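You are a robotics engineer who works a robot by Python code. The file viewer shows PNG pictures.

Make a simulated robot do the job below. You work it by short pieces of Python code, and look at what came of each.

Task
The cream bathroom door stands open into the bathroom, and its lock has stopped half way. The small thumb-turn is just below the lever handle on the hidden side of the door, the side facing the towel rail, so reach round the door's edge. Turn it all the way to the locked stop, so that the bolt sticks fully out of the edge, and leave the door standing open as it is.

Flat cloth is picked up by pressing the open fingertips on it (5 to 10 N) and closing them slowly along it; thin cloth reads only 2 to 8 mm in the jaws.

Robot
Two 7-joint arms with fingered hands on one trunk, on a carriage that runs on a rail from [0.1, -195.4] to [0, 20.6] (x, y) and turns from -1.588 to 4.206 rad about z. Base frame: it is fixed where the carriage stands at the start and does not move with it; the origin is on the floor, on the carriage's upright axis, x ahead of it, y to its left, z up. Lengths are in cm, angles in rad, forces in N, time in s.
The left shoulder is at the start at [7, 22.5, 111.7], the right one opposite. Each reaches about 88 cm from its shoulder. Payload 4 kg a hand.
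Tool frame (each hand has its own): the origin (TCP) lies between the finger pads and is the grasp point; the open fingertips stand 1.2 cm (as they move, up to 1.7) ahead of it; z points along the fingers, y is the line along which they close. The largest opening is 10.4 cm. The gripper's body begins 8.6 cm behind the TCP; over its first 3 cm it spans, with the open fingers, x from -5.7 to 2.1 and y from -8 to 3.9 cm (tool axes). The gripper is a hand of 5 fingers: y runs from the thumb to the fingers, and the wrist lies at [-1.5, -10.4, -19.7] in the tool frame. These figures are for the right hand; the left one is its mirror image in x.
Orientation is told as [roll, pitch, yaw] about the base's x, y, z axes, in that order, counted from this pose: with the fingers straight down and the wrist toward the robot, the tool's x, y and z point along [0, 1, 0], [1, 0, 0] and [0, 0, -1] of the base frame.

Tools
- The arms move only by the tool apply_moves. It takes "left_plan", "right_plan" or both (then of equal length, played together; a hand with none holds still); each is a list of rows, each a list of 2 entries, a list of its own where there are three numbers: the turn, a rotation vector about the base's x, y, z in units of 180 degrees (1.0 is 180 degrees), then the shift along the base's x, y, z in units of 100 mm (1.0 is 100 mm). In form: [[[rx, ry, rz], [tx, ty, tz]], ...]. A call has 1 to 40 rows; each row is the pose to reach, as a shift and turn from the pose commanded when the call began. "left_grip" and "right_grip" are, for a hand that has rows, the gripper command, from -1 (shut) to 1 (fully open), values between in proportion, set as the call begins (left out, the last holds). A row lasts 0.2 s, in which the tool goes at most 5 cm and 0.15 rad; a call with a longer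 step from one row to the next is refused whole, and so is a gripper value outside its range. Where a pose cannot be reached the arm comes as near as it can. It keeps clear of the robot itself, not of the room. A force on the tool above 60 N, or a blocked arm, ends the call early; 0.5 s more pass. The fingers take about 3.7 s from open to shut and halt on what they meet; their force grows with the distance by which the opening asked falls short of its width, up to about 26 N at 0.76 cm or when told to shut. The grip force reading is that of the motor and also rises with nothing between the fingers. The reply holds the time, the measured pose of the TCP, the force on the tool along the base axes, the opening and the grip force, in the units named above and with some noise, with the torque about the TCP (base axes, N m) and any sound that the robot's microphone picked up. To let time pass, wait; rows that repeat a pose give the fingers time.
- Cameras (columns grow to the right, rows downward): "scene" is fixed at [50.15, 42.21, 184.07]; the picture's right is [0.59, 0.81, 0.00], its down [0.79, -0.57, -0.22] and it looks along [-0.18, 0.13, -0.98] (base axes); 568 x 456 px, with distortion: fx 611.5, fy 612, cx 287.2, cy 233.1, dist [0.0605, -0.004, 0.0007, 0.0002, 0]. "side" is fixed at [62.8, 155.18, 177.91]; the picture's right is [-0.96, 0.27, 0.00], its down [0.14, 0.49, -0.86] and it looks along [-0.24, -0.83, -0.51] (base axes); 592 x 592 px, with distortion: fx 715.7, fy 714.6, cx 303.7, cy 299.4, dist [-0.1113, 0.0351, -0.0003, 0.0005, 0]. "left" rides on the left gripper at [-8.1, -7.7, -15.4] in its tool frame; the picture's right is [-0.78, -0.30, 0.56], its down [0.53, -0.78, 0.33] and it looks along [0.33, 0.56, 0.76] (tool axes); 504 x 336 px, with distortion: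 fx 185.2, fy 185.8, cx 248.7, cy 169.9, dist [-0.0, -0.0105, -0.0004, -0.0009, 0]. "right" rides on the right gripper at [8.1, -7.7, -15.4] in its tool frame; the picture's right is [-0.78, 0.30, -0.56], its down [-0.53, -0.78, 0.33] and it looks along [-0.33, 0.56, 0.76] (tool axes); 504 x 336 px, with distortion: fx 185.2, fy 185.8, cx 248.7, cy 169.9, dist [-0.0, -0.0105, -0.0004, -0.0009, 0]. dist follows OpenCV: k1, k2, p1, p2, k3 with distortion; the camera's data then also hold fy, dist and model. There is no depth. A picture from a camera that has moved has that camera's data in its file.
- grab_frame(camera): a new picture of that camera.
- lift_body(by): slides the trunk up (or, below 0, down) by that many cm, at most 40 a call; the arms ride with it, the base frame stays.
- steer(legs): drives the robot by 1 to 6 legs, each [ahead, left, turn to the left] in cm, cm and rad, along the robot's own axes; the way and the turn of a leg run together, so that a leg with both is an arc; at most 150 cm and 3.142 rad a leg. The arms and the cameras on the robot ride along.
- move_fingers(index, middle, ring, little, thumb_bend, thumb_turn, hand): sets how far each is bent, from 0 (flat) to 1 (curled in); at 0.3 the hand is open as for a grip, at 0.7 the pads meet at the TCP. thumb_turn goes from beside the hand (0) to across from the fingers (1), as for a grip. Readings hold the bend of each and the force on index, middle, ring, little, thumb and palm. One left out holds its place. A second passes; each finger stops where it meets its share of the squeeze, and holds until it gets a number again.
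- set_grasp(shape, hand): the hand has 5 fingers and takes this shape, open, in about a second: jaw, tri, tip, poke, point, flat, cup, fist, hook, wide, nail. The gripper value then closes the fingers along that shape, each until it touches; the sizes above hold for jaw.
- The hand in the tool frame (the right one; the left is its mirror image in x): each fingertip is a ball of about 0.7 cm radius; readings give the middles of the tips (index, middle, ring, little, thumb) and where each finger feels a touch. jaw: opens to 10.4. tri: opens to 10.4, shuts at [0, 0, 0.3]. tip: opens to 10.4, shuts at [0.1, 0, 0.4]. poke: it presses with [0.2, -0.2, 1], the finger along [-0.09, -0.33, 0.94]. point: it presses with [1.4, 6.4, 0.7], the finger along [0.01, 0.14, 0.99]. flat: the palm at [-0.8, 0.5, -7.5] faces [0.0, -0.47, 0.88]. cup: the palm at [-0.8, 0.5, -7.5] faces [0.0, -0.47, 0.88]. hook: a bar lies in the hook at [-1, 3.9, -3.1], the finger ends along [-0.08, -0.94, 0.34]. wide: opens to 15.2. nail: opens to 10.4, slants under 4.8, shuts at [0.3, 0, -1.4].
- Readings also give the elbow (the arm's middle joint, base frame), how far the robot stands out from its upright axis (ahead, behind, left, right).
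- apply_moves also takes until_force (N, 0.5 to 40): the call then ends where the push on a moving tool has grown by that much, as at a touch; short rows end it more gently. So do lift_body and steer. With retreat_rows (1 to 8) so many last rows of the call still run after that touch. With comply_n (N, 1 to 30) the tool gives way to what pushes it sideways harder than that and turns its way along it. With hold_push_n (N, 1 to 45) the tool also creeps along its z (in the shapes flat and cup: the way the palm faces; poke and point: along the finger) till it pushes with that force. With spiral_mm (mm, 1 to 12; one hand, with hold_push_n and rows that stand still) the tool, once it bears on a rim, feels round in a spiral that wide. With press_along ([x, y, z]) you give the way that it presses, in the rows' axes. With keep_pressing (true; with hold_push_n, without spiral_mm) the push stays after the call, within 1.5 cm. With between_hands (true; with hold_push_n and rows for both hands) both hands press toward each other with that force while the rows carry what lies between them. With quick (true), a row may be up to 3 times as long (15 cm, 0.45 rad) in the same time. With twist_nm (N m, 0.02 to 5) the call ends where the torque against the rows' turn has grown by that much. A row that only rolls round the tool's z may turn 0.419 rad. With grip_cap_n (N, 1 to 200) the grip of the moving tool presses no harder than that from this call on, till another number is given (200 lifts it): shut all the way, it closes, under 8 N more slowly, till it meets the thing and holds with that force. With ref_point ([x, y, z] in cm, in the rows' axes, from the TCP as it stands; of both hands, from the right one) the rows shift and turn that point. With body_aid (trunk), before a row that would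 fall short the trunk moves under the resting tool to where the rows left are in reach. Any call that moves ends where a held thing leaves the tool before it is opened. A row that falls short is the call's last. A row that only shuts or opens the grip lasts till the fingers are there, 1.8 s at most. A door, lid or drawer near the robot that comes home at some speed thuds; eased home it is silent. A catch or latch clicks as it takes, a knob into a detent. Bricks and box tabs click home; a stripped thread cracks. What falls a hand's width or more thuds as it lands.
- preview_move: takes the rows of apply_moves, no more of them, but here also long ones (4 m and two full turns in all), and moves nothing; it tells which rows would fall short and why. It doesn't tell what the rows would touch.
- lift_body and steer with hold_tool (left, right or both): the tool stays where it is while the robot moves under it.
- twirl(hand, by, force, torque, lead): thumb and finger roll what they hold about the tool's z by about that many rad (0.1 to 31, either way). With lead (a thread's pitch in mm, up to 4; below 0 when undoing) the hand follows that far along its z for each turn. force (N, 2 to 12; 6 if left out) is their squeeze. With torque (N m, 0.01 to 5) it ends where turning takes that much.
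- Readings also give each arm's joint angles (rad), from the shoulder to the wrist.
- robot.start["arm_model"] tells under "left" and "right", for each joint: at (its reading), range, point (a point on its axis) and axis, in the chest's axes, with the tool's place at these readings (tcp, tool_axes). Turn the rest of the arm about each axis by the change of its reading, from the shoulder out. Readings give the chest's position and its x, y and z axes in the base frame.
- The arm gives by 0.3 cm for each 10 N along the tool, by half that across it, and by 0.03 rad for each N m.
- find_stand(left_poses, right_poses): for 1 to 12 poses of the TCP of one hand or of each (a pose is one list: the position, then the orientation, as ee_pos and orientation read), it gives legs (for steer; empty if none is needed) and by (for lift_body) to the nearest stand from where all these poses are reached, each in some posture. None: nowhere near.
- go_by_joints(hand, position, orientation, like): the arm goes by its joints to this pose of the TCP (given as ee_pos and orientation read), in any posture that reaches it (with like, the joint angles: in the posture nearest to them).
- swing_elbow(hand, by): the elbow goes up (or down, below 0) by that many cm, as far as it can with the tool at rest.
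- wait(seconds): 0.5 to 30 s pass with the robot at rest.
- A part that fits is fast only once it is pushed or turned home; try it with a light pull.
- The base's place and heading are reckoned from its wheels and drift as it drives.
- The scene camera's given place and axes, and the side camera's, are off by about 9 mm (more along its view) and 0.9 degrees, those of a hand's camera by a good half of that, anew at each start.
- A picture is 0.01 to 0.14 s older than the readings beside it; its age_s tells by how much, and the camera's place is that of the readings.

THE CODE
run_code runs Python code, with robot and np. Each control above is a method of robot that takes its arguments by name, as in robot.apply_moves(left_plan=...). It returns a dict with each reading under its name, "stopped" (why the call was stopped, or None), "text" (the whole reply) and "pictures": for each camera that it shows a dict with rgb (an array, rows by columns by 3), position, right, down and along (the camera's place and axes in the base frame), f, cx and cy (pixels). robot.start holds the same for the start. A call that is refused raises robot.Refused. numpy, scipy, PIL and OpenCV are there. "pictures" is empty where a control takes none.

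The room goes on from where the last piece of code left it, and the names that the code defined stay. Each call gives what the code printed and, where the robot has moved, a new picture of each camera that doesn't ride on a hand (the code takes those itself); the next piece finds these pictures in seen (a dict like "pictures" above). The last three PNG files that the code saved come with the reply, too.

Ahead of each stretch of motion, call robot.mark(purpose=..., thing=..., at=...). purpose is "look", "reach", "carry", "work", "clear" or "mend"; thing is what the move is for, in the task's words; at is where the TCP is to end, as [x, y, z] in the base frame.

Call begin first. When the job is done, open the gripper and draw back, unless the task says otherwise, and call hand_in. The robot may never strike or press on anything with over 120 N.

Request:
begin()

```text
The code runs in /workdir/runs/start0.
time: 0.0
left_ee_pos: [8.78, 9.72, 58.37]
left_orientation: [-0.447, 0.749, 0.363]
left_ft_force: [-0.4, 0.1, 0.1]
left_ft_torque: [0.06, -0.01, 0.04]
left_opening: 10.37
left_finger_force: 0.1
left_shape: jaw
left_bend: [0.3, 0.3, 0.3, 0.3, 0.3, 0.97]
left_finger forces: [0.0, 0.0, 0.0, 0.1, 0.0, 0.1]
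left_fingertips: [[-0.61, 5.87, 0.31], [1.12, 5.86, 0.36], [2.8, 6.05, 0.02], [4.32, 5.71, -1.86], [0.06, -5.9, 0.19]]
left_joint angles: [-0.965, 0.141, -0.161, 2.19, 0.305, -1.089, 0.731]
left_elbow: [-19.63, 27.02, 90.68]
right_ee_pos: [62.43, -42.71, 103.39]
right_orientation: [0.0, 0.0, 0.0]
right_ft_force: [-0.9, 0.5, -0.8]
right_ft_torque: [0.01, -0.03, -0.01]
right_opening: 10.34
right_finger_force: 0.1
right_shape: jaw
right_bend: [0.3, 0.3, 0.3, 0.3, 0.3, 0.97]
right_finger forces: [0.0, 0.1, 0.0, 0.0, 0.1, 0.0]
right_fingertips: [[0.56, 5.86, 0.27], [-1.09, 5.83, 0.33], [-2.84, 5.95, 0.06], [-4.3, 5.7, -1.95], [0.06, -5.93, 0.18]]
right_joint angles: [1.438, 1.11, -1.033, 1.489, 1.264, -1.368, 0.319]
right_elbow: [23.48, -52.15, 110.65]
trunk travel left (down, up): [-61.2, 32.8]
robot x, y, heading: [0.12, 0.06, 0.001]
stands out: [70.1, 26.7, 42.6, 217.5]
chest position: [0.0, -0.06, 111.69]
chest axes: [[1.0, 0.0, 0.0], [0.0, 1.0, 0.0], [0.0, 0.0, 1.0]]
at 0 s; pictures: scene, side
```

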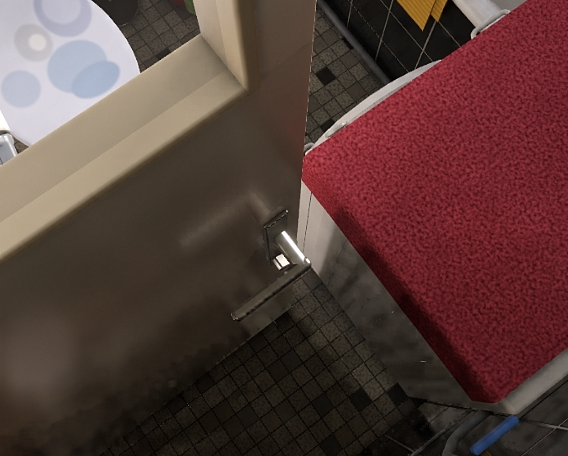

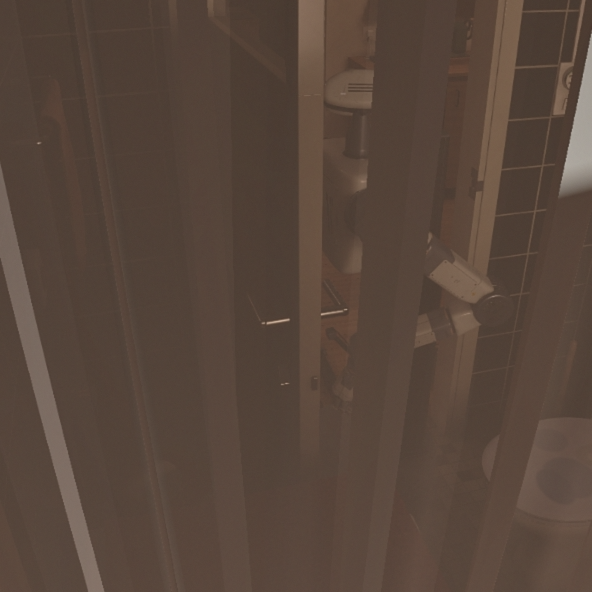

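```python
from PIL import Image
import cv2, json
print(robot.start.keys())
print(robot.start['arm_model'])
for k,v in robot.start['pictures'].items():
    print(k,{a:b for a,b in v.items() if a!='rgb'})
def up(rgb,name,s=2,box=None,gamma=1.0):
    im=np.array(rgb)
    if box: im=im[box[1]:box[3],box[0]:box[2]]
    if gamma!=1: im=(255*(im/255.)**gamma).astype(np.uint8)
    im=cv2.resize(im,None,fx=s,fy=s,interpolation=cv2.INTER_CUBIC)
    Image.fromarray(im).save(name)
L=robot.grab_frame(camera='left'); R=robot.grab_frame(camera='right')
print(L.keys())
for k,v in list(L['pictures'].items())+list(R['pictures'].items()):
    print(k,{a:b for a,b in v.items() if a!='rgb'})
up(L['pictures']['left']['rgb'],'l.png',2,gamma=.7)
up(R['pictures']['right']['rgb'],'r.png',2,gamma=.7)
up(robot.start['pictures']['side']['rgb'],'s.png',2,gamma=.7)
```

```text
dict_keys(['stopped', 'text', 'time', 'left_ee_pos', 'left_orientation', 'left_ft_force', 'left_ft_torque', 'left_opening', 'left_finger_force', 'left_shape', 'left_bend', 'left_finger forces', 'left_fingertips', 'left_joint angles', 'left_elbow', 'right_ee_pos', 'right_orientation', 'right_ft_force', 'right_ft_torque', 'right_opening', 'right_finger_force', 'right_shape', 'right_bend', 'right_finger forces', 'right_fingertips', 'right_joint angles', 'right_elbow', 'trunk travel left (down, up)', 'robot x, y, heading', 'stands out', 'chest position', 'chest axes', 'pictures', 'arm_model'])
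{'left': {'at': [-0.96569, 0.14102, -0.16109, 2.19004, 0.30561, -1.08856, 0.73059], 'range': [[-1.15192, 2.96706], [-0.40143, 2.56563], [-2.56563, 2.56563], [0.03491, 2.51327], [-2.86234, 2.86234], [-2.00713, 2.00713], [-3.00197, 3.00197]], 'point': [[7.0, 15.5, 0.0], [7.0, 22.5, 0.0], [-1.31, 23.93, -5.74], [-19.6, 26.96, -20.8], [-10.93, 24.85, -26.2], [8.97, 20.26, -33.7], [9.39, 18.39, -38.86]], 'axis': [[0.0, -1.0, 0.0], [0.5689, 0.0, -0.8224], [0.8143, -0.1406, 0.5632], [-0.2054, -0.9772, 0.053], [-0.9147, 0.2109, 0.3447], [-0.0912, -0.9387, 0.3325], [-0.0754, 0.3394, 0.9376]], 'slides': [False, False, False, False, False, False, False], 'tcp': [8.7, 9.61, -53.38], 'tool_axes': [[-0.5948, 0.7394, -0.3155], [0.6846, 0.2601, -0.681], [-0.4214, -0.621, -0.6609]]}, 'right': {'at': [1.4378, 1.1109, -1.03254, 1.48946, 1.26327, -1.36886, 0.31887], 'range': [[-1.15192, 2.96706], [-0.40143, 2.56563], [-2.56563, 2.56563], [0.03491, 2.51327], [-2.86234, 2.86234], [-2.00713, 2.00713], [-3.00197, 3.00197]], 'point': [[7.0, -15.5, 0.0], [7.0, -22.5, 0.0], [11.49, -31.64, -0.6], [23.62, -52.21, -1.19], [33.2, -50.91, 2.72], [51.99, -44.23, 11.43], [55.31, -44.23, 7.04]], 'axis': [[0.0, -1.0, 0.0], [-0.1326, 0.0, -0.9912], [0.44, -0.8961, -0.0589], [-0.3415, -0.2276, 0.9119], [0.8636, 0.307, 0.4], [0.2502, -0.9496, 0.1887], [0.6021, 0.0, -0.7984]], 'slides': [False, False, False, False, False, False, False], 'tcp': [62.45, -42.73, -8.29], 'tool_axes': [[0.0001, 1.0, 0.0001], [1.0, -0.0001, 0.0004], [0.0004, 0.0001, -1.0]]}}
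scene {'position': array([ 50.15,  42.21, 184.07]), 'right': array([0.5871, 0.8095, 0.    ]), 'down': array([ 0.7901, -0.573 , -0.2177]), 'along': array([-0.1763,  0.1278, -0.976 ]), 'f': 611.5, 'cx': 287.2, 'cy': 233.1, 'fy': 612.0, 'dist': array([ 0.0605, -0.004 ,  0.0007,  0.0002,  0.    ]), 'model': 'radial', 'age_s': 0.037}
right {'position': array([ 54.72, -34.7 , 118.89]), 'right': array([ 0.2958, -0.776 ,  0.5571]), 'down': array([-0.7764, -0.5351, -0.3332]), 'along': array([ 0.5566, -0.334 , -0.7607]), 'f': 185.2, 'cx': 248.7, 'cy': 169.9, 'fy': 185.8, 'dist': array([-0.    , -0.0105, -0.0004, -0.0009,  0.    ]), 'model': 'radial', 'age_s': 0.045}
left {'position': array([14.66, 11.26, 76.12]), 'right': array([ 0.0253, -0.9965,  0.0794]), 'down': array([-0.9899, -0.0139,  0.1409]), 'along': array([-0.1393, -0.0822, -0.9868]), 'f': 185.2, 'cx': 248.7, 'cy': 169.9, 'fy': 185.8, 'dist': array([-0.    , -0.0105, -0.0004, -0.0009,  0.    ]), 'model': 'radial', 'age_s': 0.038}
side {'position': array([ 62.8 , 155.18, 177.91]), 'right': array([-0.962 ,  0.2732,  0.    ]), 'down': array([ 0.1392,  0.4902, -0.8604]), 'along': array([-0.2351, -0.8277, -0.5095]), 'f': 715.7, 'cx': 303.7, 'cy': 299.4, 'fy': 714.6, 'dist': array([-0.1113,  0.0351, -0.0003,  0.0005,  0.    ]), 'model': 'radial', 'age_s': 0.031}
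dict_keys(['stopped', 'text', 'taken', 'pictures'])
left {'position': array([14.66, 11.26, 76.12]), 'right': array([ 0.0253, -0.9965,  0.0794]), 'down': array([-0.9899, -0.0139,  0.1409]), 'along': array([-0.1393, -0.0822, -0.9868]), 'f': 185.2, 'cx': 248.7, 'cy': 169.9, 'fy': 185.8, 'dist': array([-0.    , -0.0105, -0.0004, -0.0009,  0.    ]), 'model': 'radial', 'age_s': 0.038}
right {'position': array([ 54.72, -34.7 , 118.89]), 'right': array([ 0.2958, -0.776 ,  0.5571]), 'down': array([-0.7764, -0.5351, -0.3332]), 'along': array([ 0.5566, -0.334 , -0.7607]), 'f': 185.2, 'cx': 248.7, 'cy': 169.9, 'fy': 185.8, 'dist': array([-0.    , -0.0105, -0.0004, -0.0009,  0.    ]), 'model': 'radial', 'age_s': 0.045}
at 0 s; pictures: l.png, r.png, s.png
```

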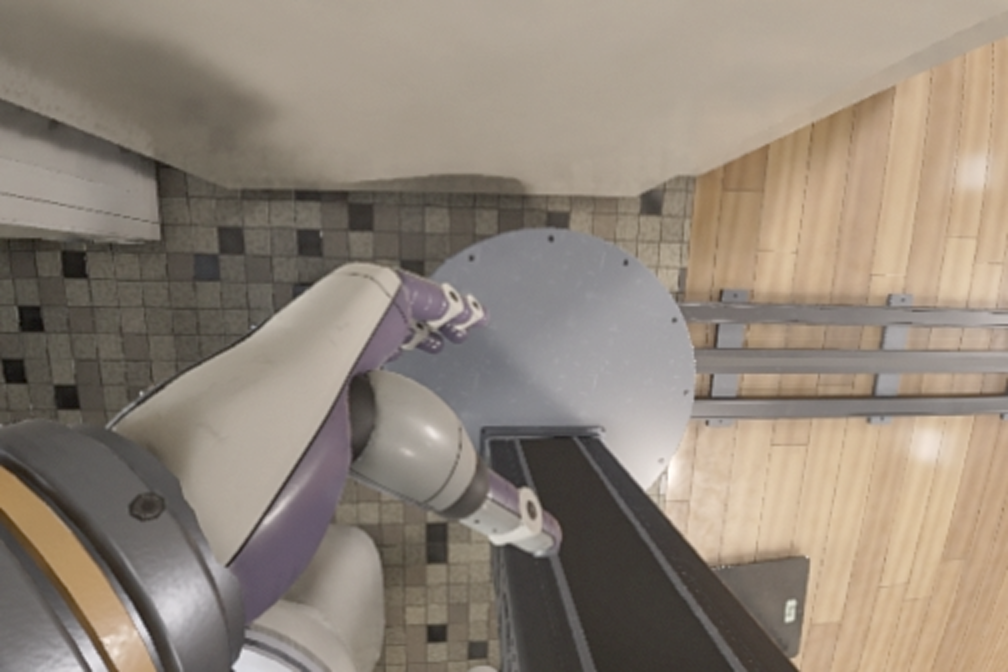

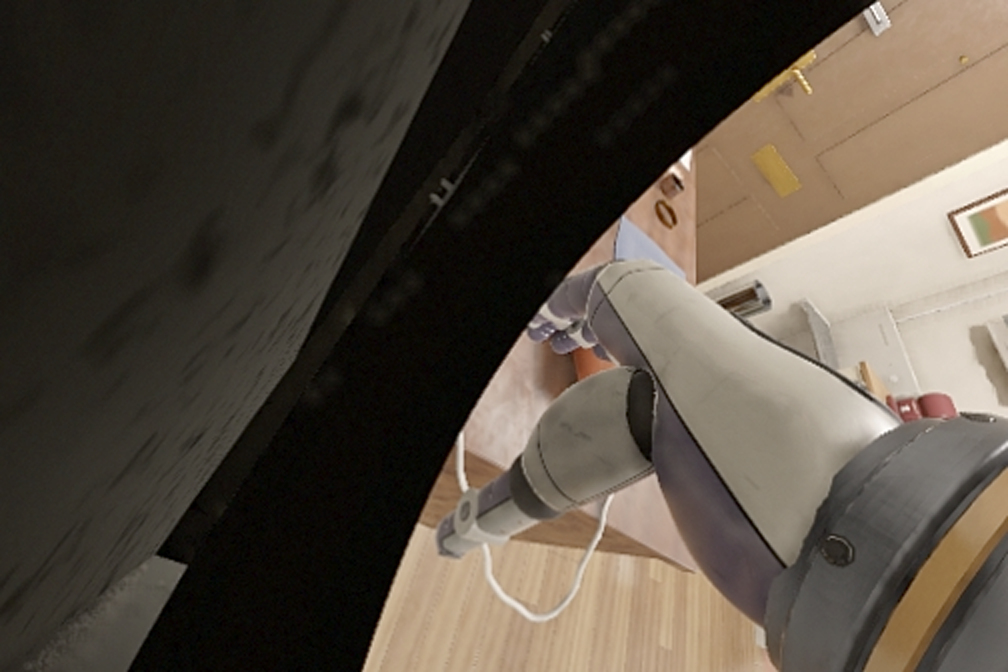

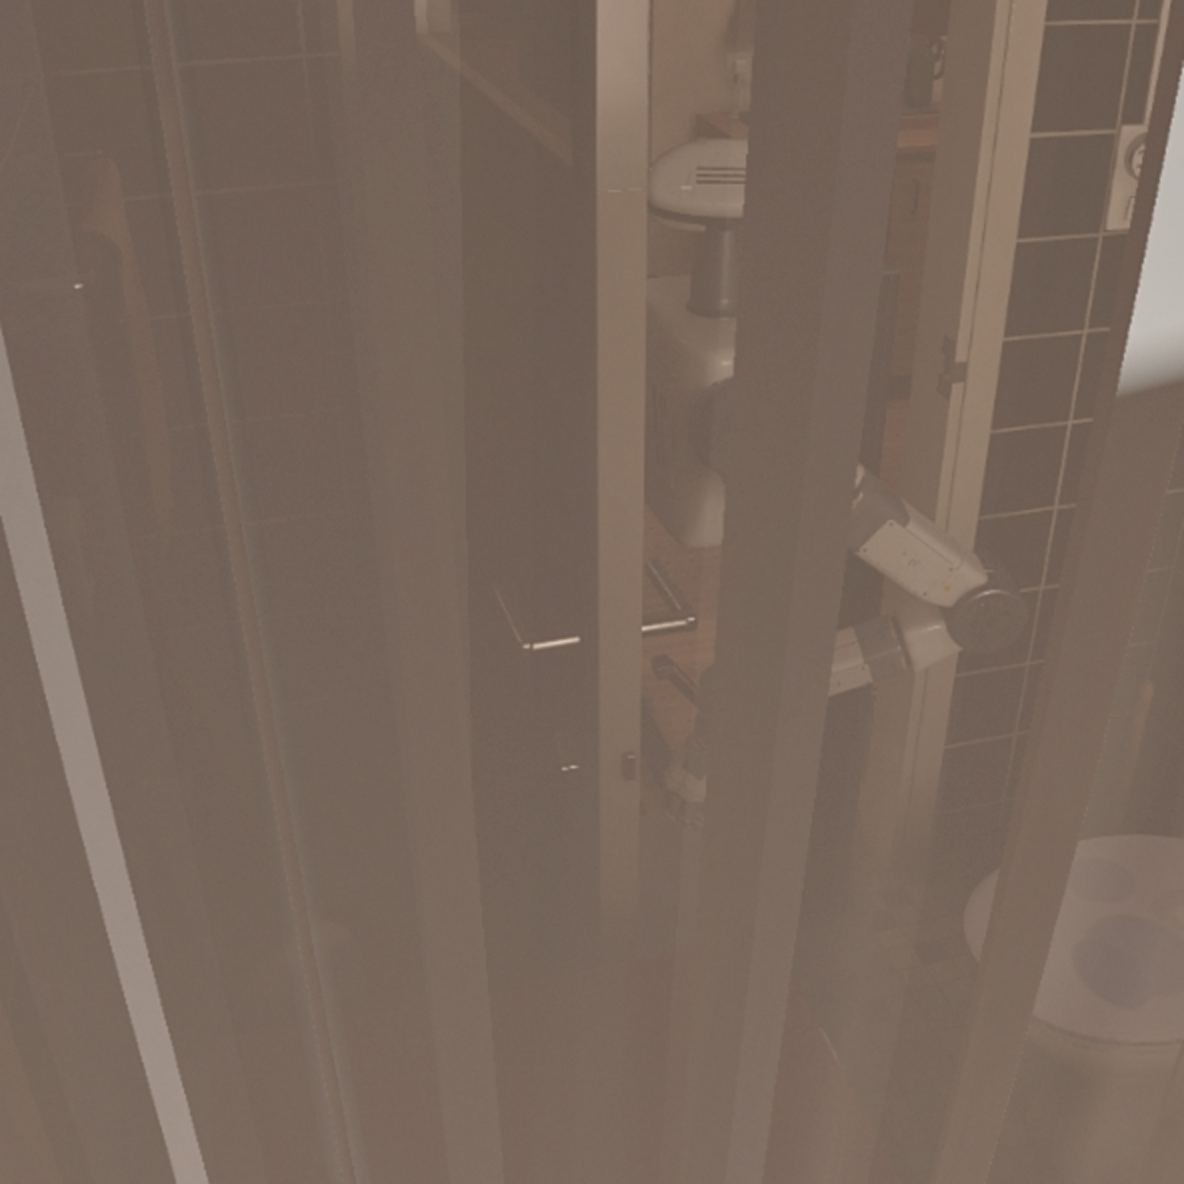

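```python
def avg(cam,n=8):
    ims=[];
    for i in range(n):
        p=robot.grab_frame(camera=cam)['pictures'][cam]; ims.append(p['rgb'].astype(float))
    p=dict(p); p['rgbf']=np.mean(ims,0); p['rgb']=np.clip(p['rgbf'],0,255).astype(np.uint8); return p
SC=avg('scene',10); SD=avg('side',16)
def enh(p,name,box,s,lo=None,hi=None,gamma=1.0):
    im=p['rgbf'] if 'rgbf' in p else p['rgb'].astype(float)
    im=im[box[1]:box[3],box[0]:box[2]]
    if lo is None: lo=np.percentile(im,0.5,axis=(0,1))
    if hi is None: hi=np.percentile(im,99.5,axis=(0,1))
    im=np.clip((im-lo)/(hi-lo),0,1)**gamma
    im=cv2.resize((im*255).astype(np.float32),None,fx=s,fy=s,interpolation=cv2.INTER_CUBIC)
    Image.fromarray(np.clip(im,0,255).astype(np.uint8)).save(name)
enh(SC,'a.png',(220,190,340,330),8,0,255,.6)
enh(SD,'b.png',(230,270,370,420),7,gamma=.6)
enh(SD,'c.png',(0,0,592,592),2,hi=np.array([150,130,110]),gamma=.6)
```

```text
at 0 s; pictures: a.png, b.png, c.png
```

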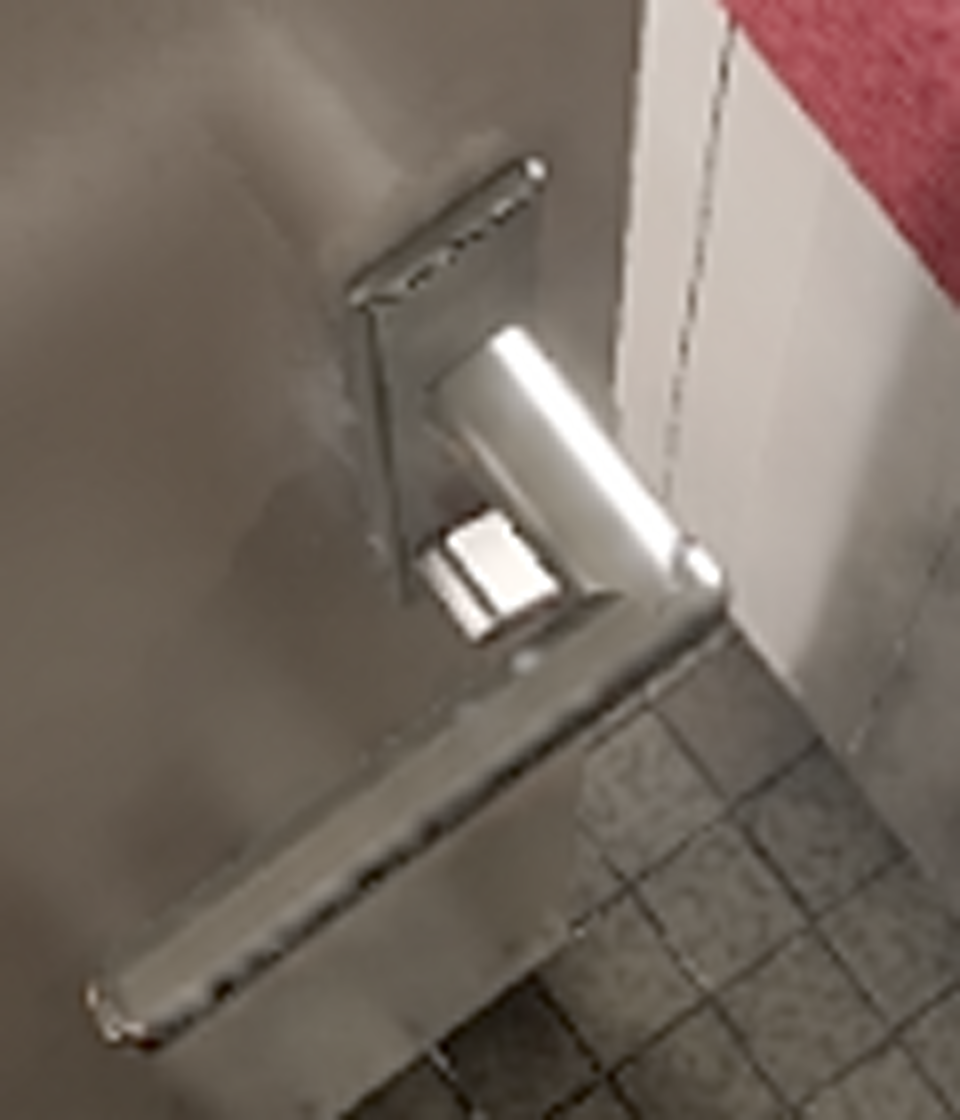

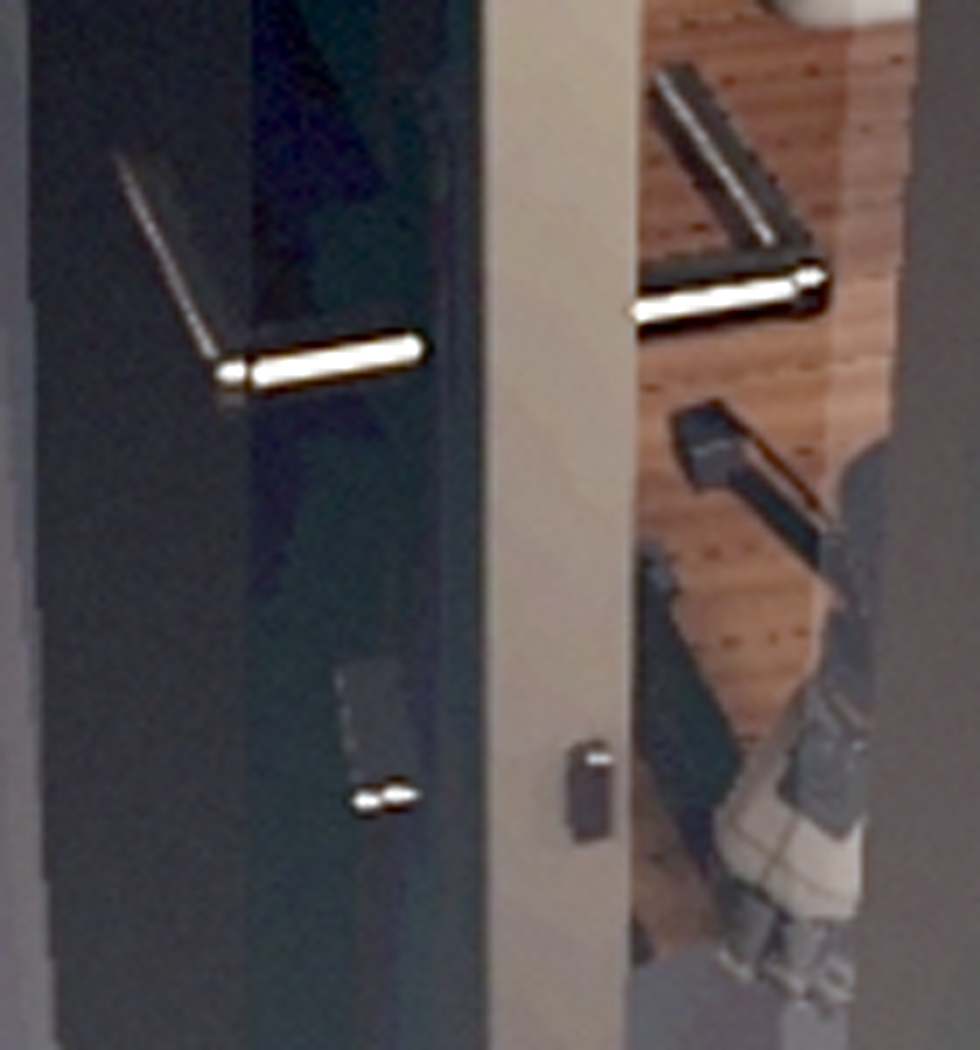

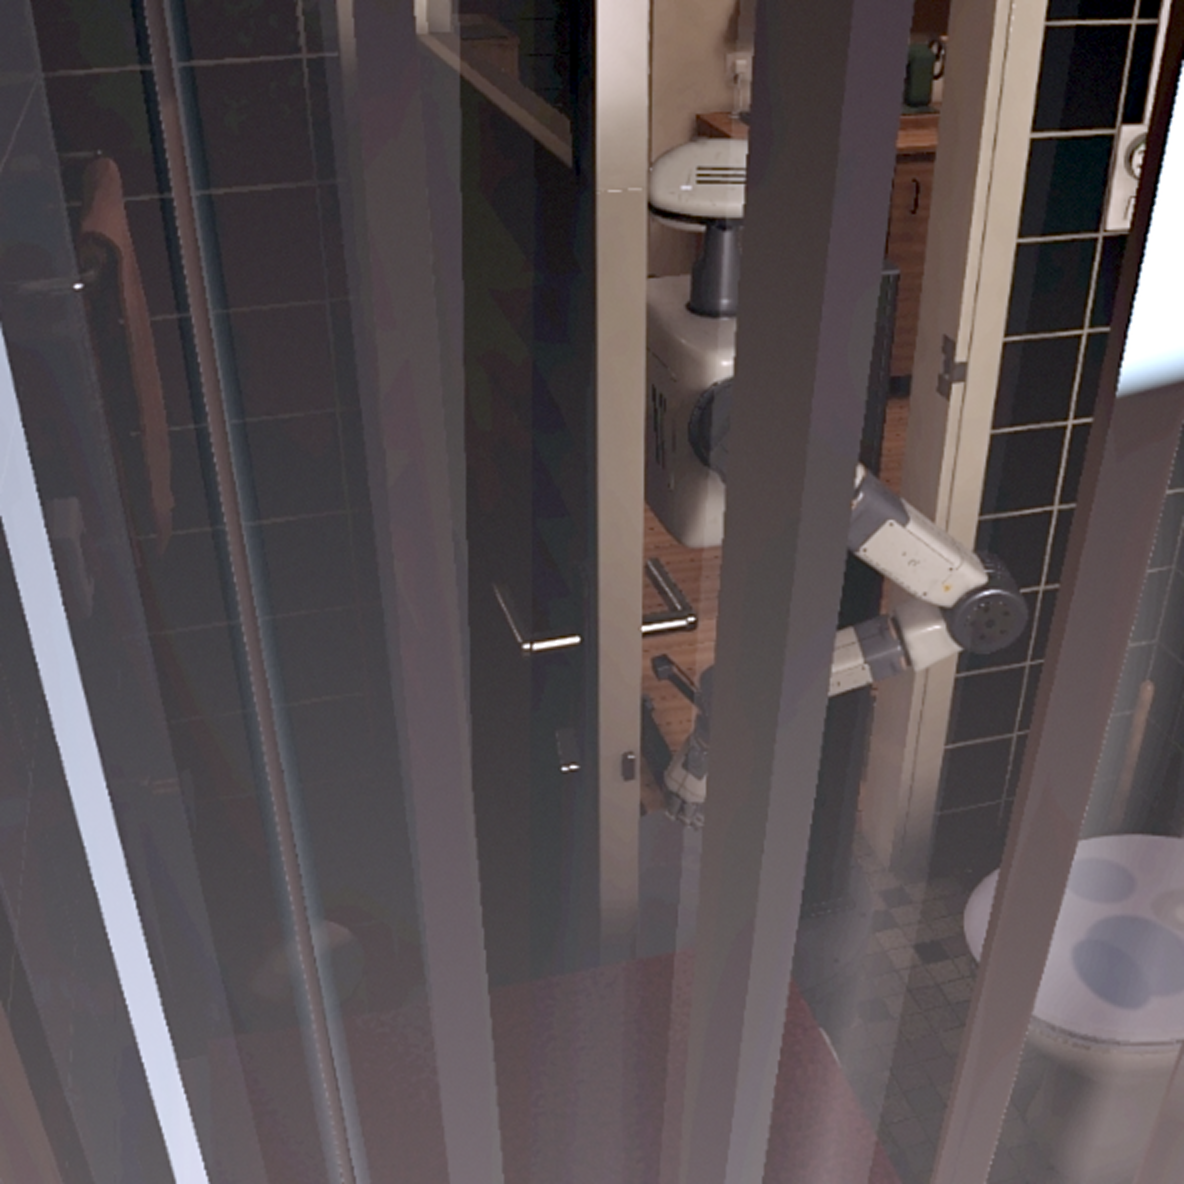

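```python
from scipy.spatial.transform import Rotation as Rot
np.set_printoptions(precision=3,suppress=True,linewidth=160)
def KM(p): return np.array([[p['f'],0,p['cx']],[0,p['fy'],p['cy']],[0,0,1.]])
def CR(p): return np.array([p['right'],p['down'],p['along']]).T
def ray(p,uv):
    x=cv2.undistortPoints(np.array([[uv]],float),KM(p),np.array(p['dist']))[0,0]
    d=CR(p)@np.array([x[0],x[1],1]); return np.array(p['position']),d/np.linalg.norm(d)
def proj(p,X):
    X=np.atleast_2d(X).astype(float); Xc=(X-p['position'])@CR(p)
    return cv2.projectPoints(Xc,np.zeros(3),np.zeros(3),KM(p),np.array(p['dist']))[0][:,0]
def tri(*obs):
    A=np.zeros((3,3));b=np.zeros(3);rs=[]
    for p,uv in obs:
        o,d=ray(p,uv);M=np.eye(3)-np.outer(d,d);A+=M;b+=M@o;rs.append((o,M))
    X=np.linalg.solve(A,b); return X,[round(float(np.linalg.norm(M@(X-o))),2) for o,M in rs]
def onp(p,uv,ax,v):
    o,d=ray(p,uv); return o+d*(v-o[ax])/d[ax]
A=lambda u,v:((u+.5)/8-.5+220,(v+.5)/8-.5+190)
B=lambda u,v:((u+.5)/7-.5+230,(v+.5)/7-.5+270)
print('lever corner',tri((SC,A(705,575)),(SD,B(230,372))))
print('lever root',tri((SC,A(505,335)),(SD,B(422,346))))
print('lever tip',tri((SC,A(115,1025)),(SD,B(125,150))))
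print('turn top outer',tri((SC,A(485,635)),(SD,B(337,665))))
print('turn top inner',tri((SC,A(420,555)),(SD,B(400,660))))
print('turn low outer',tri((SC,A(560,595)),(SD,B(355,800))))
print('window corner',tri((SC,(247,91)),(SD,(288,88))))
print('washer corner',tri((SC,(303,157)),(SD,(390,470))))
Lp=L['pictures']['left']
for n,uv in dict(doorfree=(230/2,188/2),doorhinge=(640/2,195/2),wash=(160/2,240/2),wash2=(157/2,165/2),thr=(696/2,176/2),wc=(380/2,540/2),disc=(540/2,228/2)).items():
    print(n,onp(Lp,uv,2,0))
for z in (82,85,88):
  print(z,[onp(SC,uv,2,z) for uv in [(303,157),(303,180),(472,398),(497,403),(568,345),(530,0),(440,62)]])
  print([onp(SD,uv,2,z) for uv in [(245,494),(346,476),(396,490),(445,585),(100,525)]])
print([onp(SC,uv,2,0) for uv in [(290,308),(130,425),(400,385),(312,268)]])
```

```text
lever corner (array([ 41.073,  51.78 , 110.724]), [0.15, 0.15])
lever root (array([ 36.133,  51.553, 110.475]), [0.22, 0.22])
lever tip (array([ 41.393,  40.658, 111.011]), [0.16, 0.16])
turn top outer (array([38.141, 49.519, 99.525]), [0.31, 0.31])
turn top inner (array([36.335, 49.438, 99.288]), [0.26, 0.26])
turn low outer (array([38.031, 51.308, 96.339]), [0.19, 0.19])
window corner (array([ 35.548,  49.747, 150.658]), [0.23, 0.23])
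washer corner (array([21.632, 65.792, 83.102]), [0.9, 0.9])
doorfree [31.782 55.794  0.   ]
doorhinge [ 33.976 -23.46    0.   ]
wash [21.931 69.149  0.   ]
wash2 [35.409 68.569  0.   ]
thr [ 38.246 -35.066   0.   ]
wc [-40.773  29.662   0.   ]
disc [26.706 -3.122  0.   ]
82 [array([22.257, 65.862, 82.   ]), array([25.657, 63.369, 82.   ]), array([70.879, 63.648, 82.   ]), array([73.744, 66.366, 82.   ]), array([73.442, 81.52 , 82.   ]), array([ 22.398, 117.358,  82.   ]), array([22.281, 96.548, 82.   ])]
[array([47.736, 63.18 , 82.   ]), array([28.65 , 63.814, 82.   ]), array([21.028, 69.773, 82.   ]), array([21.335, 91.43 , 82.   ]), array([73.685, 63.862, 82.   ])]
85 [array([23.077, 65.167, 85.   ]), array([26.377, 62.747, 85.   ]), array([70.27 , 63.018, 85.   ]), array([73.05 , 65.656, 85.   ]), array([72.757, 80.364, 85.   ]), array([ 23.214, 115.149,  85.   ]), array([23.1  , 94.951, 85.   ])]
[array([48.208, 66.058, 85.   ]), array([29.718, 66.672, 85.   ]), array([22.335, 72.444, 85.   ]), array([22.632, 93.424, 85.   ]), array([73.345, 66.718, 85.   ])]
88 [array([23.897, 64.472, 88.   ]), array([27.097, 62.125, 88.   ]), array([69.661, 62.388, 88.   ]), array([72.357, 64.946, 88.   ]), array([72.072, 79.209, 88.   ]), array([ 24.03, 112.94,  88.  ]), array([23.919, 93.354, 88.   ])]
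[array([48.679, 68.935, 88.   ]), array([30.786, 69.53 , 88.   ]), array([23.642, 75.116, 88.   ]), array([23.929, 95.418, 88.   ]), array([73.004, 69.574, 88.   ])]
[array([36.008, 53.492,  0.   ]), array([35.943, -2.963,  0.   ]), array([72.709, 66.322,  0.   ]), array([30.137, 66.039,  0.   ])]
at 0 s; pictures: none, as the robot has not moved
```

```python
AM=robot.start['arm_model']
R0=np.array([[0,1,0],[1,0,0],[0,0,-1.]]).T
def ori2R(o): return Rot.from_euler('xyz',o).as_matrix()@R0
def R2ori(Rm): return Rot.from_matrix(Rm@R0.T).as_euler('xyz')
print(ori2R(robot.start['left_orientation']).T)
_M={h:{k:np.array(v,float) for k,v in AM[h].items()} for h in AM}
for h in _M:
    _M[h]['axis']/=np.linalg.norm(_M[h]['axis'],axis=1)[:,None]
    _M[h]['R']=Rot.from_matrix(_M[h]['tool_axes'].T).as_matrix()
def rod(a,t):
    K=np.array([[0,-a[2],a[1]],[a[2],0,-a[0]],[-a[1],a[0],0]]); return np.eye(3)+np.sin(t)*K+(1-np.cos(t))*K@K
def fk(h,q,st=(0,0,111.69)):
    m=_M[h]; Rm=rod([0,0,1],st[1]); t=np.array([0,st[0],st[2]],float); P=[];Ax=[]
    for i in range(7):
        P.append(Rm@m['point'][i]+t); Ax.append(Rm@m['axis'][i])
        Ri=rod(m['axis'][i],q[i]-m['at'][i]); t=t+Rm@(m['point'][i]-Ri@m['point'][i]); Rm=Rm@Ri
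    return Rm@m['tcp']+t,Rm@m['R'],np.array(P),np.array(Ax)
for h in ('left','right'):
    p,Rm,P,Ax=fk(h,np.zeros(7)); print(h,p,'\n',Rm.T,'\n',P,'\n',Ax)
p,Rm,P,Ax=fk('left',robot.start['left_joint angles'])
im=np.array(Image.open('c.png'))
for X in list(P)+[p,Lp['position']]:
    u=proj(SD,X)[0]*2; cv2.circle(im,(int(u[0]),int(u[1])),4,(0,255,0),-1)
Image.fromarray(im).save('d.png')
print('toilet',[onp(SC,uv,2,44) for uv in [(140,70),(125,30),(90,0)]],[onp(SD,uv,2,44) for uv in [(482,455),(520,510),(560,417)]])
Rp=avg('right',6)
enh(Rp,'r.png',(0,0,504,336),3,0,255,.45)
for uv in [(180,335),(200,275),(260,160),(350,70),(435,0),(80,277),(93,283),(65,335),(235,0),(150,175)]:
    print(uv,ray(Rp,uv)[1])
print(robot.preview_move(right_plan=[[[0,0,0],[-1,-.3,0]],[[0,0,0],[-4,-1,0]]]))
```

```text
[[-0.595  0.738 -0.317]
 [ 0.685  0.26  -0.681]
 [-0.421 -0.622 -0.66 ]]
left [ 3.467 21.006 23.65 ] 
 [[-0.     1.     0.   ]
 [ 0.799  0.    -0.602]
 [-0.602  0.    -0.799]] 
 [[  7.     15.5   111.69 ]
 [  7.     22.5   111.69 ]
 [  6.994  22.496 101.49 ]
 [  9.001  22.5    77.689]
 [  7.004  22.506  67.452]
 [  7.     22.507  45.696]
 [  7.005  22.506  40.191]] 
 [[ 0. -1.  0.]
 [ 1.  0.  0.]
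 [ 0. -0.  1.]
 [-0. -1. -0.]
 [ 0. -0.  1.]
 [-0. -1. -0.]
 [ 0. -0.  1.]]
right [  3.48  -20.995  23.645] 
 [[ 0.     1.     0.   ]
 [ 0.799  0.    -0.602]
 [-0.602  0.    -0.799]] 
 [[  7.    -15.5   111.69 ]
 [  7.    -22.5   111.69 ]
 [  7.001 -22.498 101.489]
 [  8.995 -22.498  77.685]
 [  7.    -22.496  67.449]
 [  7.004 -22.495  45.688]
 [  7.011 -22.497  40.184]] 
 [[ 0. -1.  0.]
 [-1.  0. -0.]
 [-0.  0. -1.]
 [-0. -1. -0.]
 [-0.  0. -1.]
 [ 0. -1. -0.]
 [-0.  0. -1.]]
toilet [array([-30.04 ,  55.323,  44.   ]), array([-41.254,  58.243,  44.   ]), array([-53.247,  55.624,  44.   ])] [array([-22.801,  30.53 ,  44.   ]), array([-22.56,  51.24,  44.  ]), array([-52.368,  22.783,  44.   ])]
(180, 335) [-0.18  -0.376 -0.909]
(200, 275) [ 0.033 -0.367 -0.93 ]
(260, 160) [ 0.614 -0.352 -0.707]
(350, 70) [ 0.902 -0.374 -0.217]
(435, 0) [ 0.926 -0.368  0.083]
(80, 277) [-0.115  0.047 -0.992]
(93, 283) [-0.12  -0.003 -0.993]
(65, 335) [-0.272 -0.018 -0.962]
(235, 0) [ 0.918  0.158 -0.364]
(150, 175) [ 0.333  0.057 -0.941]
{'stopped': None, 'text': 'every row is in reach\nright fingertips at the last pose, as now bent (base frame): [[28.2, -52.1, 103.1], [28.3, -53.8, 103.0], [28.3, -55.5, 103.4], [28.1, -57.0, 105.3], [16.5, -52.7, 103.2]]', 'every row is in reach': '', 'right fingertips at the last pose, as now bent (base frame)': [[28.2, -52.1, 103.1], [28.3, -53.8, 103.0], [28.3, -55.5, 103.4], [28.1, -57.0, 105.3], [16.5, -52.7, 103.2]], 'pictures': {}}
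at 0 s; pictures: scene, side, d.png, r.png
```

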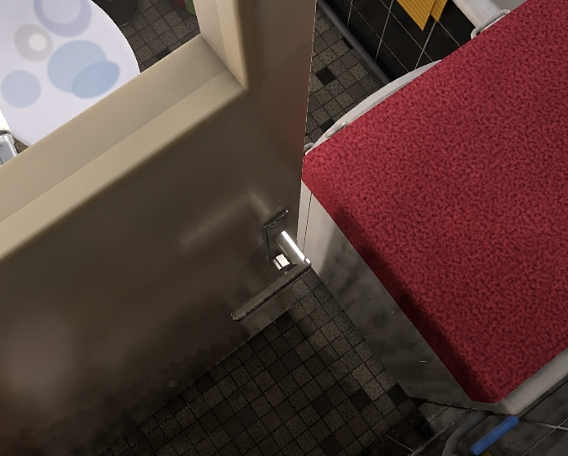

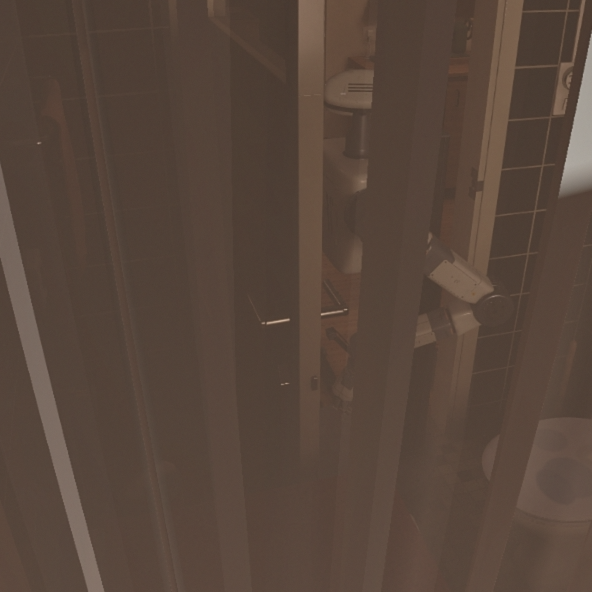

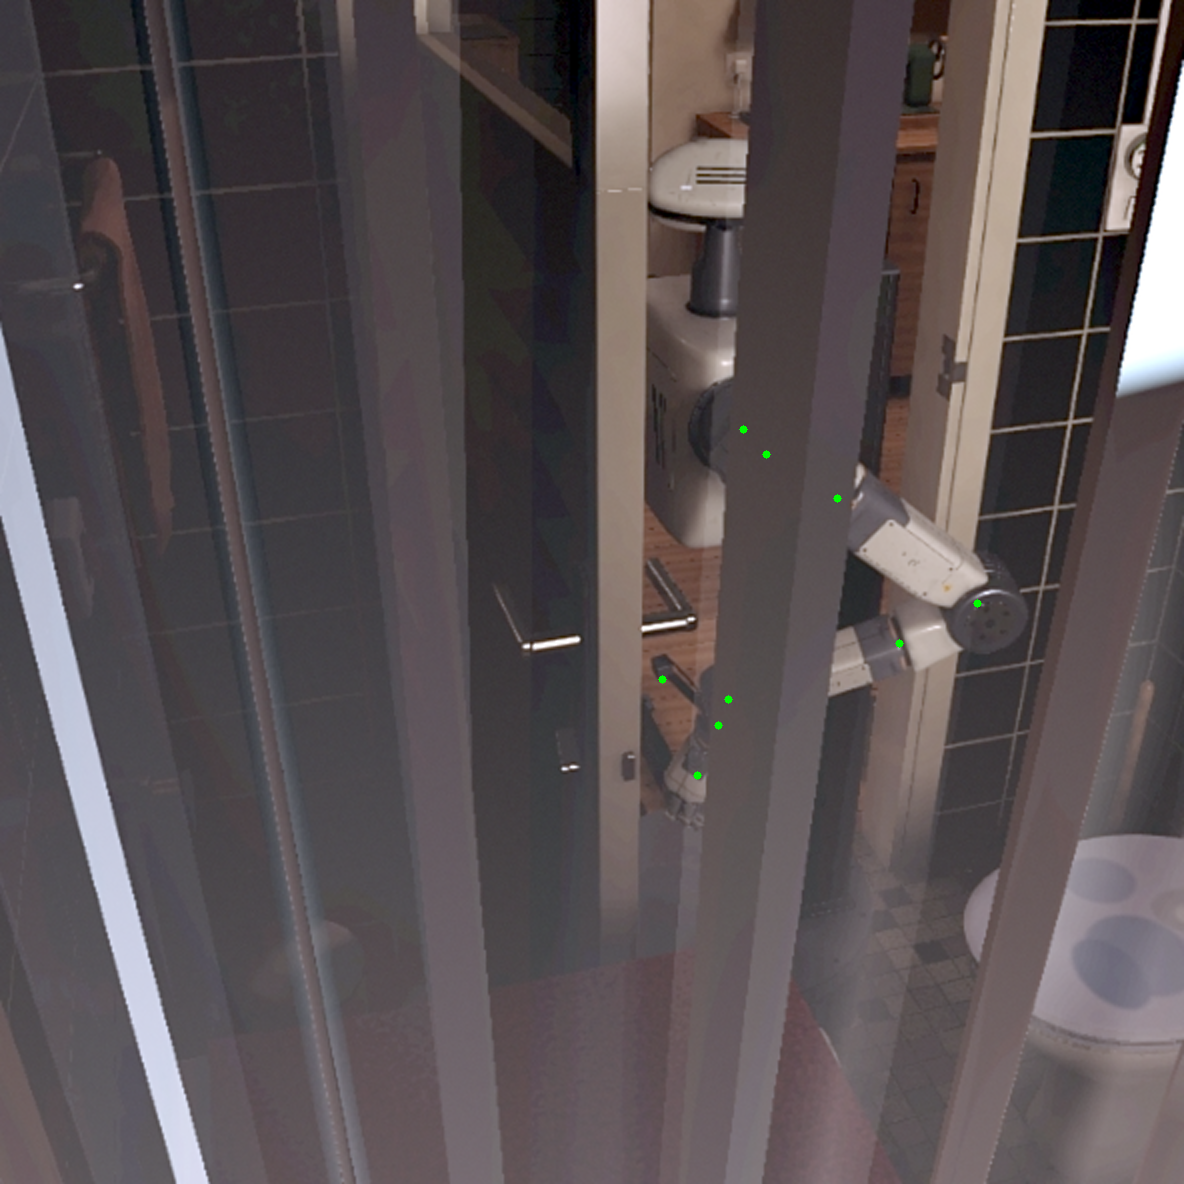

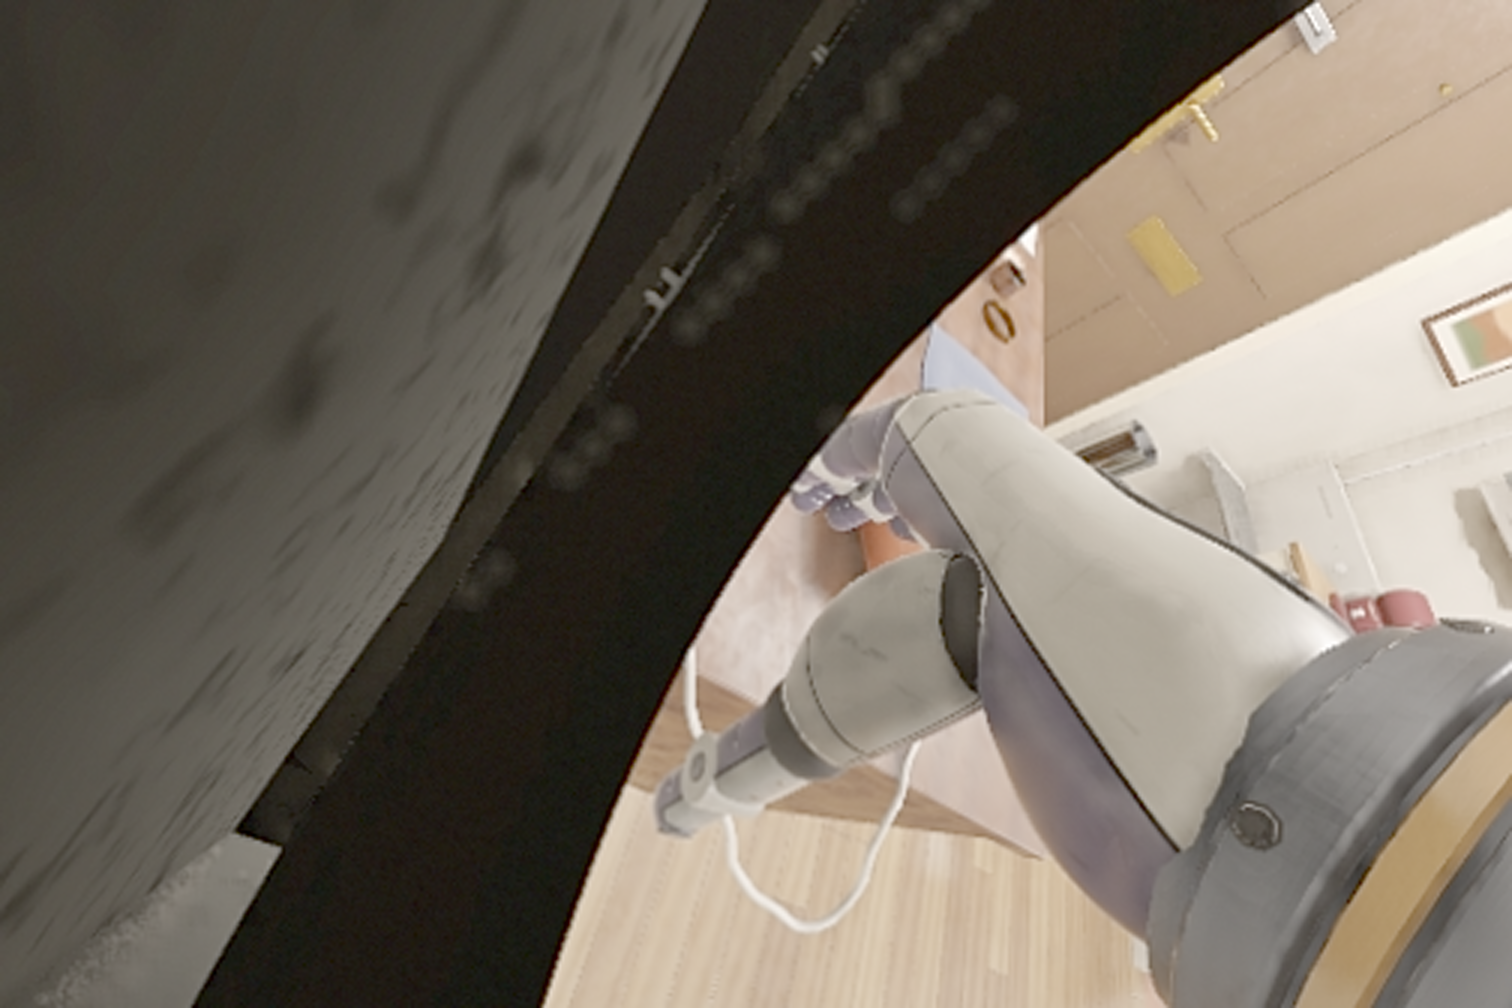

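```python
from scipy.optimize import least_squares, minimize
import time
BOX={'door':([31.0,-25,0],[35.8,57.2,200]),'washer':([20.5,63,0],[74,125,84]),'wallR':([32,-37,0],[200,-22,250]),'wallL':([-200,-37,0],[-40,-20,250]),
     'levH':([35.8,40,109.3],[42,52.3,111.8]),'levF':([25,40,109.3],[31,52.3,111.8]),'wc':([-90,22,0],[-24,60,47]),'table':([52,-75,0],[150,-36,92]),'towel':([76,-25,0],[100,130,200])}
BL=np.array([b[0] for b in BOX.values()],float);BH=np.array([b[1] for b in BOX.values()],float);BN=list(BOX)
def sdf(X):
    d=np.maximum(BL[None]-X[:,None],X[:,None]-BH[None])
    return np.linalg.norm(np.maximum(d,0),axis=2)+np.minimum(d.max(2),0)
# hand spheres (left tool frame)
HS=np.array([[1.5,-7.1,-15.3,4.5],[1.5,-4,-11.5,4.2],[1.5,-1,-9.5,4],[1.5,2.5,-7.5,3.6],[4,2,-7.5,2],[-8.1,-7.7,-15.4,2.8],[-4,-7.7,-15.4,2],[0,-4.5,-6,2.2]])
FS=np.array([[-.6,5.9,0,1.2],[2.8,6,0,1.2],[4.3,5.7,-2,1.2],[-.8,6.2,-3.5,1.3],[3,6.2,-3.5,1.3],[0,-6,0,1.2]])
def spheres(h,q,st,fing=True):
    p,Rm,P,Ax=fk(h,q,st); S,E,W=P[1],P[3],P[5]
    C=[S+(E-S)*t for t in (0,.2,.4,.6,.8)]+[E+Ax[3]*2,E-Ax[3]*2]+[P[4]+(W-P[4])*t for t in (-.2,0,.2,.4,.6,.8)]+[W]
    r=[6.5,5.5,5.5,5.5,5.5,5.5,5.5]+[4.7]*6+[5.2]
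    H=np.vstack([HS,FS]) if fing else HS
    Hx=H[:,:3]*([1,1,1] if h=='left' else [-1,1,1])
    return np.vstack([C,p+Hx@Rm.T]),np.r_[r,H[:,3]],p,Rm,P
def clear(h,q,st,fing=True):
    C,r,p,Rm,P=spheres(h,q,st,fing); D=sdf(C)-r[:,None]; i,j=np.unravel_index(D.argmin(),D.shape); return round(D.min(),1),int(i),BN[j],round(D[:14].min(),1)
def jac(h,q,st):
    p,Rm,P,Ax=fk(h,q,st); return p,Rm,np.vstack([np.cross(Ax,p-P).T,Ax.T]),P
def ik(h,p,Rm,q0,st,it=40):
    q=np.array(q0,float);lo,hi=_M[h]['range'].T;Wt=np.array([1,1,1,30,30,30.])
    for k in range(it):
        pc,Rc,J,P=jac(h,q,st); e=np.r_[p-pc,Rot.from_matrix(Rm@Rc.T).as_rotvec()]*Wt
        if np.linalg.norm(e)<.01: break
        J=J*Wt[:,None]; dq=J.T@np.linalg.solve(J@J.T+4*np.eye(6),e); dq*=min(1,.4/abs(dq).max()); q=np.clip(q+dq,lo,hi)
    return q,np.linalg.norm(e)
def gR(a,beta=0,gam=0,flip=False):
    a=np.radians(a);u=np.array([0,np.sin(a),-np.cos(a)]);n=np.array([0,np.cos(a),np.sin(a)]);s=-1 if flip else 1
    Rm=np.array([s*u,-s*n,[-1,0,0]]).T
    # beta: wrist leans toward +u ; gam: wrist leans toward +n
    X=np.array([1.,0,0])
    return rod(np.cross(X,n),np.radians(gam))@rod(np.cross(X,u),np.radians(beta))@Rm
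# analytic-ish: sweep swivel
def postures(h,p,Rm,st,n=24,seed=0):
    rng=np.random.default_rng(seed);lo,hi=_M[h]['range'].T;out=[]
    for i in range(n):
        q0=np.r_[rng.uniform(.3,2),rng.uniform(.4,1.3),rng.uniform(-1.5,1.5),1.3,rng.uniform(-2.5,2.5),rng.choice([-1.5,1.5]),rng.uniform(-2.5,2.5)]
        q,e=ik(h,p,Rm,q0,st)
        if e<.05: out.append(q)
    return out
G=np.array([37.6,51,97.7]); WT=np.array([1.5,-10.4,-19.7])
def swivel_scan(p,Rm,st):
    S=rod([0,0,1],st[1])@np.array([7,22.5,0])+[0,st[0],st[2]]; W=p+Rm@WT; d=np.linalg.norm(W-S)
    l1,l2=34.06,32.06
    if d>65.5: return None
    a=(l1**2-l2**2+d*d)/(2*d);rr=np.sqrt(l1**2-a*a);w=(W-S)/d;e1=np.cross([0,0,1],w);e1/=np.linalg.norm(e1);e2=np.cross(w,e1)
    ha=Rm@np.array([0,.602,.799]);best=None
    for ph in np.radians(np.arange(-70,71,5)):
        E=S+a*w+rr*(np.cos(ph)*e1+np.sin(ph)*e2)
        C=np.array([S+(E-S)*t for t in np.linspace(0,1,8)]+[E+(W-E)*t for t in np.linspace(0,1,12)]);r=np.r_[[5.5]*7,6.5,6.5,[4.7]*11]
        c=(sdf(C)-r[:,None]).min();bend=np.degrees(np.arccos((W-E)@ha/l2))
        sc=min(c,(115-bend)/3)
        if best is None or sc>best[0]: best=(round(sc,1),round(c,1),round(bend),round(np.degrees(ph)))
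    return best
t0=time.time();res=[]
for flip in (False,True):
 for beta in (0,15,30):
  for gam in (0,10,20):
   for hd in (-.3,0,.3):
    for z in (95,103,111.7,120,128):
      st=(20.5,hd,z); r=[swivel_scan(G,gR(a,beta,gam,flip),st) for a in (-5,45,95)]
      if all(r): res.append((min(x[0] for x in r),flip,beta,gam,hd,z,r))
for flip in (False,True):
 for beta in (0,15,30):
  for gam in (0,10,20):
    rr=sorted([r for r in res if r[1:4]==(flip,beta,gam)],key=lambda r:-r[0])
    if rr: print(str(rr[0]).replace('np.float64',''));
    for r in rr:
        if r[4]==0 and r[5]==111.7: print('     ',str(r).replace('np.float64',''))
print(time.time()-t0)
```

```text
code5:55: RuntimeWarning: invalid value encountered in arccos
  c=(sdf(C)-r[:,None]).min();bend=np.degrees(np.arccos((W-E)@ha/l2))
Traceback (most recent call last):
  File "code5", line 65, in <module>
    st=(20.5,hd,z); r=[swivel_scan(G,gR(a,beta,gam,flip),st) for a in (-5,45,95)]
                       ~~~~~~~~~~~^^^^^^^^^^^^^^^^^^^^^^^^^^
  File "code5", line 57, in swivel_scan
    if best is None or sc>best[0]: best=(round(sc,1),round(c,1),round(bend),round(np.degrees(ph)))
                                                                ~~~~~^^^^^^
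ValueError: cannot convert float NaN to integer
at 0 s; pictures: none, as the robot has not moved
```

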